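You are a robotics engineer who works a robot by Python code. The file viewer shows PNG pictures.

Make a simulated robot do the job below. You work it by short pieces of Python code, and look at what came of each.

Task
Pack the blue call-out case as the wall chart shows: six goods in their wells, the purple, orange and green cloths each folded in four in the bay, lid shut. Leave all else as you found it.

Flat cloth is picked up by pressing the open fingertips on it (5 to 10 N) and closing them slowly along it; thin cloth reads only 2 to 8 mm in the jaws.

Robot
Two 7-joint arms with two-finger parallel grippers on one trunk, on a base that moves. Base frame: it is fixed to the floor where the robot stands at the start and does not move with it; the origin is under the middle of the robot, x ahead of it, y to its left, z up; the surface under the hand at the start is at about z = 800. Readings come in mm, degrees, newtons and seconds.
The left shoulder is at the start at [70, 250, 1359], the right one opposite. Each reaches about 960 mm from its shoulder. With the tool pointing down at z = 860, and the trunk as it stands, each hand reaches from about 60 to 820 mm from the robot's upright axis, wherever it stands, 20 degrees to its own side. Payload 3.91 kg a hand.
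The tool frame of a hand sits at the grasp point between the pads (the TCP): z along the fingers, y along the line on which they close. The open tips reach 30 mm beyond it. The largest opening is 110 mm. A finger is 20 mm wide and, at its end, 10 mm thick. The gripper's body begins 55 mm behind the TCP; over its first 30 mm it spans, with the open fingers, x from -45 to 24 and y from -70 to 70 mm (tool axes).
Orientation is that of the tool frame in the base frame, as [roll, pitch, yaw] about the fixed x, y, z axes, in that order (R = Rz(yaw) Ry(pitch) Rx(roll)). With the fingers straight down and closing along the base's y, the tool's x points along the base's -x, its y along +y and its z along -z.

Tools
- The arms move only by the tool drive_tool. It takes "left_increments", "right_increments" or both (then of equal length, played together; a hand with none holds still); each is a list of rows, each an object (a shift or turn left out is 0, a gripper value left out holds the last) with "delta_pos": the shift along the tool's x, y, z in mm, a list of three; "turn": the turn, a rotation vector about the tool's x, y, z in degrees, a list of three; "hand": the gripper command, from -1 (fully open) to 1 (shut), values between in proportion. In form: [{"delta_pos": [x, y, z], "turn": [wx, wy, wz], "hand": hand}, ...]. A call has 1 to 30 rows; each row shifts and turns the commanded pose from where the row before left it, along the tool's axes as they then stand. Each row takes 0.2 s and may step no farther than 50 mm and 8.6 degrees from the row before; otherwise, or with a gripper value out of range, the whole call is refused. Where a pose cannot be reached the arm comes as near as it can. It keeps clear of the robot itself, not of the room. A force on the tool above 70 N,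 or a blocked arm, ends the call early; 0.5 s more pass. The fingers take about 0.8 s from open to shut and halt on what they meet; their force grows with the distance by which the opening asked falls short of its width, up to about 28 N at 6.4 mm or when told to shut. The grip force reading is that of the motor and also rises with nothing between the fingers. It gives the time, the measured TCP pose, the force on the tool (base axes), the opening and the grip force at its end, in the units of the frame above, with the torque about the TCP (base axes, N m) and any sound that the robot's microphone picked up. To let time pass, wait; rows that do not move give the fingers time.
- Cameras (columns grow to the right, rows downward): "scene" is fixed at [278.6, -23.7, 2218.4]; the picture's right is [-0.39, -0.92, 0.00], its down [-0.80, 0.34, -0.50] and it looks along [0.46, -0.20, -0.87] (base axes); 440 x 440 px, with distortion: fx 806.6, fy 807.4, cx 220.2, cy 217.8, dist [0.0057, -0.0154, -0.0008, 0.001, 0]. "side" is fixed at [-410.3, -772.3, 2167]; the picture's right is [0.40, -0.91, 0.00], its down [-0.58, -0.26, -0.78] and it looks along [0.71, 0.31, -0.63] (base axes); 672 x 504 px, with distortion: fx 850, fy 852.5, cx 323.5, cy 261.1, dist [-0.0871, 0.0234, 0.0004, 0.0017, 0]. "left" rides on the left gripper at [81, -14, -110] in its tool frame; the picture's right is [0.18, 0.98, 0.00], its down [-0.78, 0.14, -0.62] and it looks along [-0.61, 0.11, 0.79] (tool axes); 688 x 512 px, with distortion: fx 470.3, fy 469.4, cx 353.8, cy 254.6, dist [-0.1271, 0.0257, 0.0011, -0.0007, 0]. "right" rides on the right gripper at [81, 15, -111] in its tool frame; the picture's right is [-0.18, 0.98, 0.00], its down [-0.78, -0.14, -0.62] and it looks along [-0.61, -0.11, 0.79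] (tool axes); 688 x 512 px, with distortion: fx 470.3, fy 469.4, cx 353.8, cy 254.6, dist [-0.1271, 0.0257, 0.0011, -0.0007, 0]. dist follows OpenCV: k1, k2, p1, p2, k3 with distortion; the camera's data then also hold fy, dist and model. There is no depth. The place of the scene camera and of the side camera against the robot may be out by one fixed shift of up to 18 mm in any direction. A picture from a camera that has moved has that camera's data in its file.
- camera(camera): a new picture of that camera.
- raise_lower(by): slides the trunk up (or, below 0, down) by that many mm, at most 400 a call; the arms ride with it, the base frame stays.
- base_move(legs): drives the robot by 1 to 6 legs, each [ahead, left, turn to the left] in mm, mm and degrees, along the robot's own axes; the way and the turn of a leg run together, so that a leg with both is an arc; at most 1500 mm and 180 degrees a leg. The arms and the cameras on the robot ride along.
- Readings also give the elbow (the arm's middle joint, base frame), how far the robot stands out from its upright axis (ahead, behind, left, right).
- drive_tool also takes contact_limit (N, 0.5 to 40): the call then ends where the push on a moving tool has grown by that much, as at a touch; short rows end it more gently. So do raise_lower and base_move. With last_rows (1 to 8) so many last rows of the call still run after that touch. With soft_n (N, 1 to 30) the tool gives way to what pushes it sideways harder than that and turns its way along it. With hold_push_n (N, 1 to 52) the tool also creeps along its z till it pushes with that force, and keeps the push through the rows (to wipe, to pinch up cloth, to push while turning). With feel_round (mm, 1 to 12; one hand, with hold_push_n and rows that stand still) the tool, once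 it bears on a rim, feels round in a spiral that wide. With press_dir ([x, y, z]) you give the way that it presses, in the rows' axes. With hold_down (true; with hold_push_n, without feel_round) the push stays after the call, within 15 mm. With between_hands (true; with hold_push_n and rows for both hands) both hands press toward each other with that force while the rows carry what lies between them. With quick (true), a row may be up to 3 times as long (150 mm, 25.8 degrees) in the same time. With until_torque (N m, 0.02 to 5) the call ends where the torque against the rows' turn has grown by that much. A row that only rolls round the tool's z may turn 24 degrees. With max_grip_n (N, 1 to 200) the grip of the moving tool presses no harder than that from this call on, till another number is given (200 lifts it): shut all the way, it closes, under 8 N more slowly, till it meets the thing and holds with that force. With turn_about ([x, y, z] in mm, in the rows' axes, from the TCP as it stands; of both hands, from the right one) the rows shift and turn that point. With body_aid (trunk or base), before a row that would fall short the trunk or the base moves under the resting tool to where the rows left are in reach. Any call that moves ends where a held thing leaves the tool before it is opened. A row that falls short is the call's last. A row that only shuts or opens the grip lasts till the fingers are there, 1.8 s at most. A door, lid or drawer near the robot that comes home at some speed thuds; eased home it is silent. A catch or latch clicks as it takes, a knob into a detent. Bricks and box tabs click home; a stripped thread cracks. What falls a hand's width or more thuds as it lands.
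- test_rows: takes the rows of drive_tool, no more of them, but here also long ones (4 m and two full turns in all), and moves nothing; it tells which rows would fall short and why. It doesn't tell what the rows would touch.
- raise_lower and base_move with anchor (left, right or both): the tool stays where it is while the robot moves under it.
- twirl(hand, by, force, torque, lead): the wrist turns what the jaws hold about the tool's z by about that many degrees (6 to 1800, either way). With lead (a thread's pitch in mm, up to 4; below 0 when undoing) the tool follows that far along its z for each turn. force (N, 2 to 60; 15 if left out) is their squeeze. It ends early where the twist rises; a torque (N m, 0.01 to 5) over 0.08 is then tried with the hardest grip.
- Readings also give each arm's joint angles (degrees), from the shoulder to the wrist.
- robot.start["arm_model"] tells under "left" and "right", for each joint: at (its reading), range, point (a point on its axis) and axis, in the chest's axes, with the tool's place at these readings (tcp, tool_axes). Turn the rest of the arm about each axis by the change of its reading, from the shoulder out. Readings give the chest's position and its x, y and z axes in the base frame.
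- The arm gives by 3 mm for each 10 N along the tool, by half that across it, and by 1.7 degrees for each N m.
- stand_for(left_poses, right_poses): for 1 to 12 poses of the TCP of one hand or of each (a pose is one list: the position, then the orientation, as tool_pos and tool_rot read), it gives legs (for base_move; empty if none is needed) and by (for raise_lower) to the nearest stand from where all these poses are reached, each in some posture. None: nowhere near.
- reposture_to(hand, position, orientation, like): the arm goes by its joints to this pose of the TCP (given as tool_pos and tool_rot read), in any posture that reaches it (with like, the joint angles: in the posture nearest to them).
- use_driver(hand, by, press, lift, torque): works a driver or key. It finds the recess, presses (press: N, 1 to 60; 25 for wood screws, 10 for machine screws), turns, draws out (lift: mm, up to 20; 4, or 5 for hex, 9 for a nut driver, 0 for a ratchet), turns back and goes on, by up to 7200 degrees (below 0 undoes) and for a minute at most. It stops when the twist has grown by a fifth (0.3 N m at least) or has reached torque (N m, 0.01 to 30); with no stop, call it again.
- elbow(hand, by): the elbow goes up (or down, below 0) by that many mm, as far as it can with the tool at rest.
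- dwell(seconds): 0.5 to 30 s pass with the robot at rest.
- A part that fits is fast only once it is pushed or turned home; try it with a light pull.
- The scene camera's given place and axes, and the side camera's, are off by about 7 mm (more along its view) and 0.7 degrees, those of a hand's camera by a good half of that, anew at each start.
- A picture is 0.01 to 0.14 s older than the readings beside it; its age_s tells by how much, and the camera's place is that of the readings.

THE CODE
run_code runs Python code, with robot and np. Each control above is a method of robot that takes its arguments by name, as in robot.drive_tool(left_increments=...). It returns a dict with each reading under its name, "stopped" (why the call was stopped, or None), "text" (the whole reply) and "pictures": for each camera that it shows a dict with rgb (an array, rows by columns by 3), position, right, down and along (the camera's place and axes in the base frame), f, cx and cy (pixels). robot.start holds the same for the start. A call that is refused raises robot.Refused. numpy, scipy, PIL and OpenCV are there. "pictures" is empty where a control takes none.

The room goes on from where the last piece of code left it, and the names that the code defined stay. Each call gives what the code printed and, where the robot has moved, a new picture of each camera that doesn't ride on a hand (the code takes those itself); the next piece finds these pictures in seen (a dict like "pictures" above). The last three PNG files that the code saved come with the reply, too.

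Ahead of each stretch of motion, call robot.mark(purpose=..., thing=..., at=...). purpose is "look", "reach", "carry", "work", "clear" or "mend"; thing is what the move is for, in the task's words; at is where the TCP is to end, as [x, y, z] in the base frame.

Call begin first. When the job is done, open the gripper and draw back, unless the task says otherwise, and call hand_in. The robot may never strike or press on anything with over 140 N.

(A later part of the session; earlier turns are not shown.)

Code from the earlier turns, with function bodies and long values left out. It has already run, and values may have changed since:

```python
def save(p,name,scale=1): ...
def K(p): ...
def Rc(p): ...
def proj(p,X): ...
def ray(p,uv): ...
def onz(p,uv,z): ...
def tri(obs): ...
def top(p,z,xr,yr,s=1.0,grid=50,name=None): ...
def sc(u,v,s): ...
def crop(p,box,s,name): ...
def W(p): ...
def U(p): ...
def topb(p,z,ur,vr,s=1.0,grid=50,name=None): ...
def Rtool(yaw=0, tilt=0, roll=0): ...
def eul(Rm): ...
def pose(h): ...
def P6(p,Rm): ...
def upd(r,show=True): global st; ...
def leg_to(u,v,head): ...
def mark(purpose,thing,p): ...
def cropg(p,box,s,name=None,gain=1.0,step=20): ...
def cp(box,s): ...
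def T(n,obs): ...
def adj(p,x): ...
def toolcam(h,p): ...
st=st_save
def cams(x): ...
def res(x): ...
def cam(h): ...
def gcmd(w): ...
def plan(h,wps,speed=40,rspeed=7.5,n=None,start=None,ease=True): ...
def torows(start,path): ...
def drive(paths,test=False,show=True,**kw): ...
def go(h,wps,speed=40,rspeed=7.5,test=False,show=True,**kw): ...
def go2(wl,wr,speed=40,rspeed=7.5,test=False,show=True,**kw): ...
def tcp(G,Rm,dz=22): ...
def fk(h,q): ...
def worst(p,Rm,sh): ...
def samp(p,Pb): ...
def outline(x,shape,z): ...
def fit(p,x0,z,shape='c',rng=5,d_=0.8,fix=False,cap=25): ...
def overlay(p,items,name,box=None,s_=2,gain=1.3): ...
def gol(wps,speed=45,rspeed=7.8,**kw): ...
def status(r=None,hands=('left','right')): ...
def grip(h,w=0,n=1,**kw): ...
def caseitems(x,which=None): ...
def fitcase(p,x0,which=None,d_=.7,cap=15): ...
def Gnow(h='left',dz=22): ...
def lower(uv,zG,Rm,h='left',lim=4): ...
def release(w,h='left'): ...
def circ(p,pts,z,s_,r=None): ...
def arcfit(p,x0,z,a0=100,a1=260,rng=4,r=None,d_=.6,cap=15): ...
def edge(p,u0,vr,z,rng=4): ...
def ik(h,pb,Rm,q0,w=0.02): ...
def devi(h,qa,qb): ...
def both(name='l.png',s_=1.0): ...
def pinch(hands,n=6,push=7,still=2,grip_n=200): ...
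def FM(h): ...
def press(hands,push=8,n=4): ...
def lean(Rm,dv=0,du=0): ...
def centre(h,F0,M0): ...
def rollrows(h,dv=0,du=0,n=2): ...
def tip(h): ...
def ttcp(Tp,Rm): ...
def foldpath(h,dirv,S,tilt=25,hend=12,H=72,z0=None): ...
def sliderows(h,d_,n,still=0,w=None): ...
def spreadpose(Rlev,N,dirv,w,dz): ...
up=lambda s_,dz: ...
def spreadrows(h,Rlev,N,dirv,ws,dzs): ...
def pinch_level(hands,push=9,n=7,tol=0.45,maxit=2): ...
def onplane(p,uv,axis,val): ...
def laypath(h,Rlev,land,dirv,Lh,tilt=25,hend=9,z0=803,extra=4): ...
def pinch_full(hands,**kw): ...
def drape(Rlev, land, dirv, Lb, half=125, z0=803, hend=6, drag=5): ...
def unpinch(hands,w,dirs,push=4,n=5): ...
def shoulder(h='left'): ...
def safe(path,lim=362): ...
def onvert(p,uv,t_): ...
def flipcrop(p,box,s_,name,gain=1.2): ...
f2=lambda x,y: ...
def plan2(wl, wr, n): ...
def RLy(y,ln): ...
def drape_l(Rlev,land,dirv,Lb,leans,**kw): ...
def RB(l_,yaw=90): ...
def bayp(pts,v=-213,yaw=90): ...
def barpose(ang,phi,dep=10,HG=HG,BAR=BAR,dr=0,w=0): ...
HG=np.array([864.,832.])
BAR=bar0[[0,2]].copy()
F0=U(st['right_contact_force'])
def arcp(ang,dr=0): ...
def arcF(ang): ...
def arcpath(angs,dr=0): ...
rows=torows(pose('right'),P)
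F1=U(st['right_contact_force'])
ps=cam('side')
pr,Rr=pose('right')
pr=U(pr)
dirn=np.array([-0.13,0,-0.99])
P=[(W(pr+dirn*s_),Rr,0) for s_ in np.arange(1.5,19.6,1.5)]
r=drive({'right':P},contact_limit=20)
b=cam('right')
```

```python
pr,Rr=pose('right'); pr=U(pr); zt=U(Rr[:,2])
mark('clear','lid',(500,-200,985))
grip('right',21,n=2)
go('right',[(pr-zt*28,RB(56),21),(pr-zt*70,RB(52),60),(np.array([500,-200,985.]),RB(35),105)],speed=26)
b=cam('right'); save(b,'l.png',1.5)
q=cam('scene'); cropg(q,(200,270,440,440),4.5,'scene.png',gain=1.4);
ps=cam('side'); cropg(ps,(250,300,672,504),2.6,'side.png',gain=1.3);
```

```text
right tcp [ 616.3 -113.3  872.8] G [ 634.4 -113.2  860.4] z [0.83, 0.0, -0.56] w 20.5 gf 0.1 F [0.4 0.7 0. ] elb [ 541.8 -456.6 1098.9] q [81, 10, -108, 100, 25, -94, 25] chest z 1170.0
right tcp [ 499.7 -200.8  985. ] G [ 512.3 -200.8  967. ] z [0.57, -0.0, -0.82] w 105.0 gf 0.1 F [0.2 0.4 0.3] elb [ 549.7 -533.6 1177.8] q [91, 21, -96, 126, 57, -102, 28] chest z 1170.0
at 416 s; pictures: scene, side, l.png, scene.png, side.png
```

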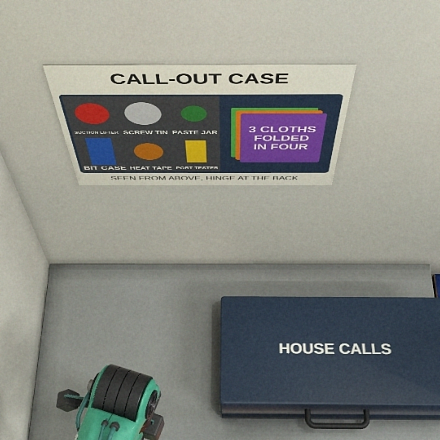

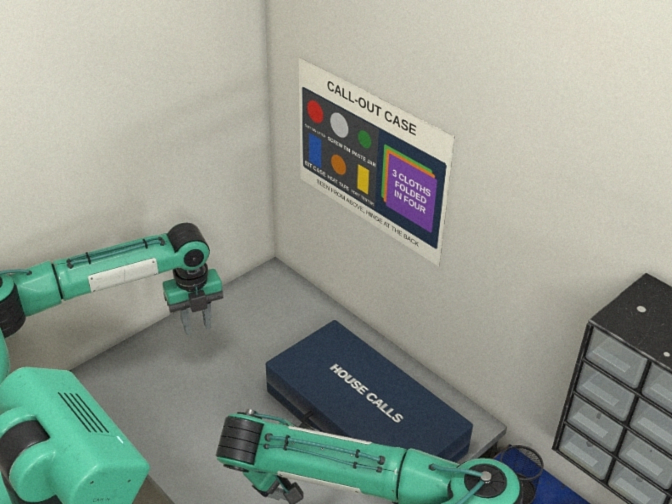

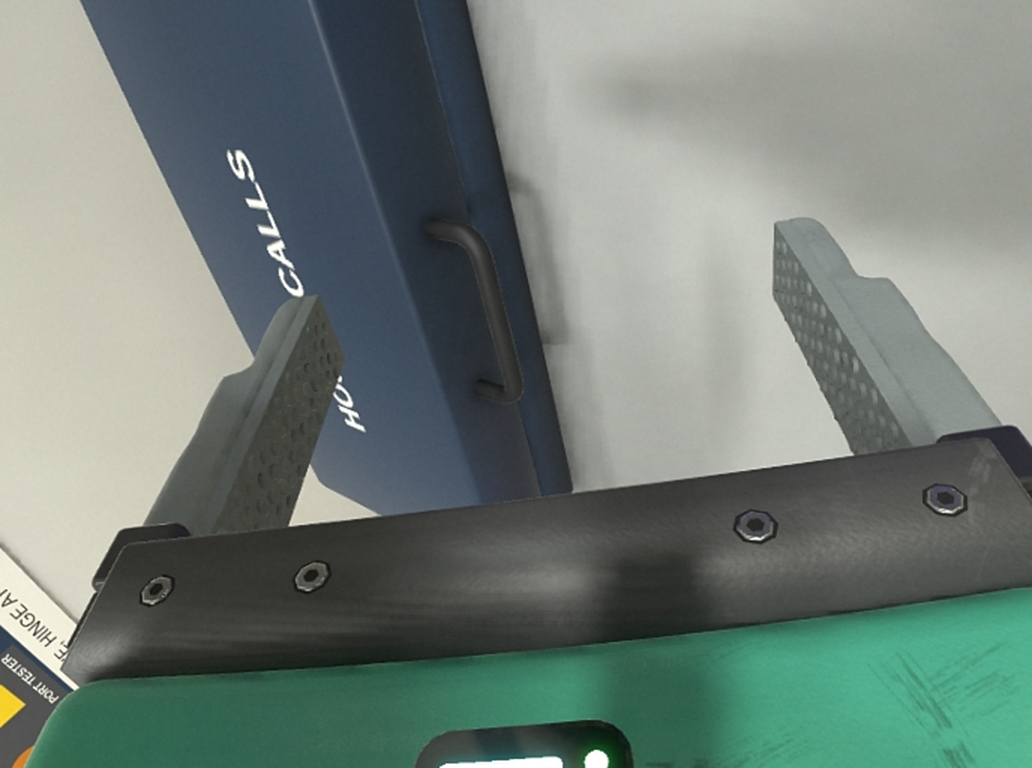

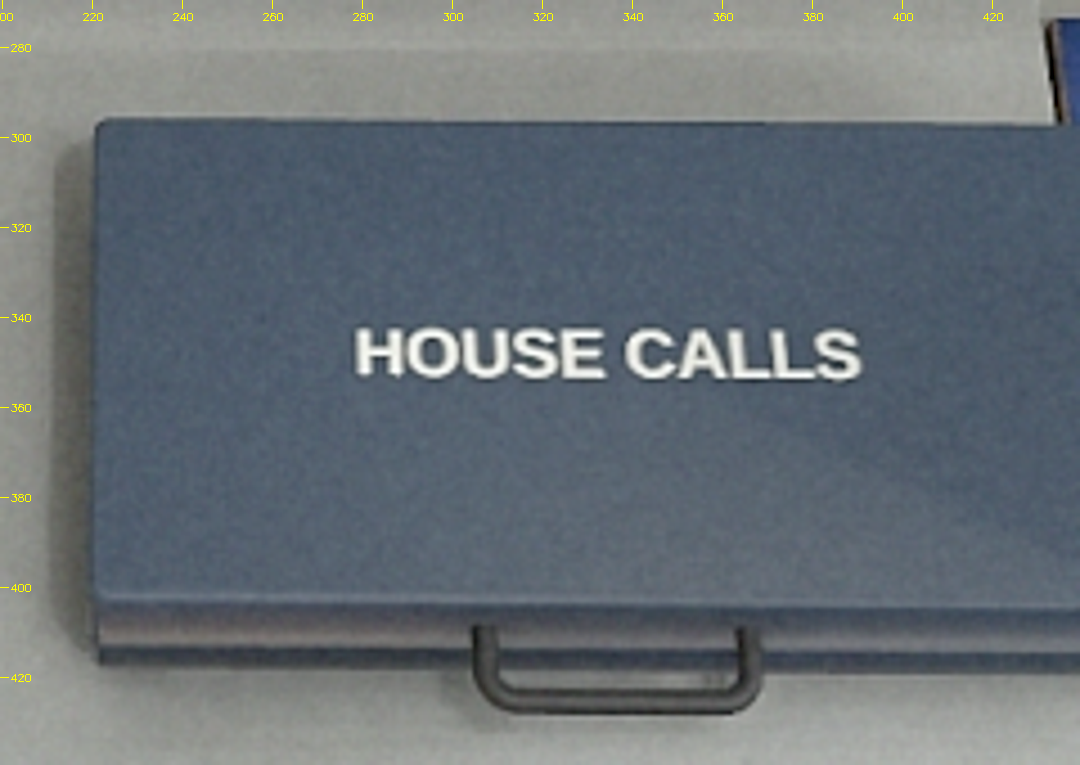

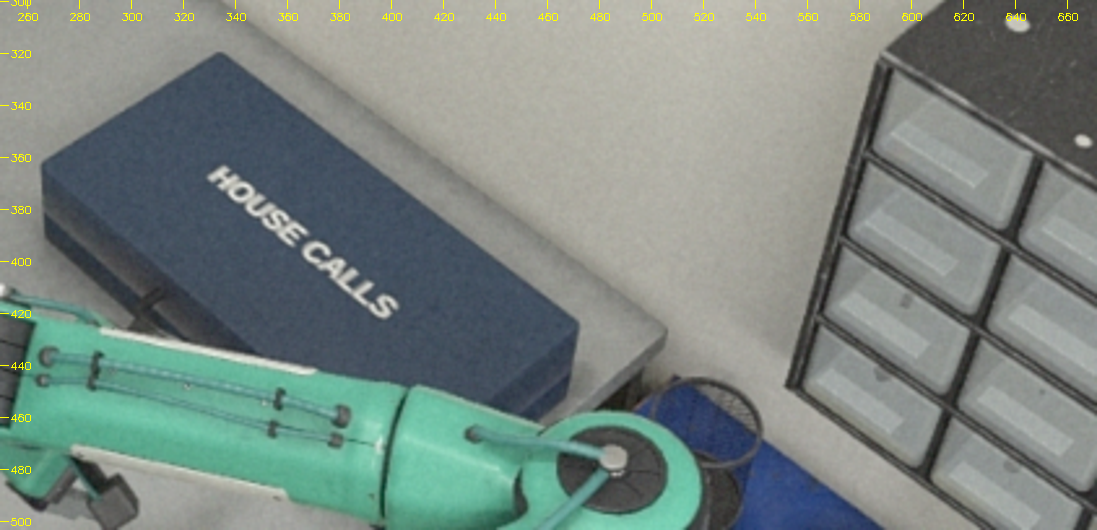

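Request:
hand_in()

```text
Handed in.
```

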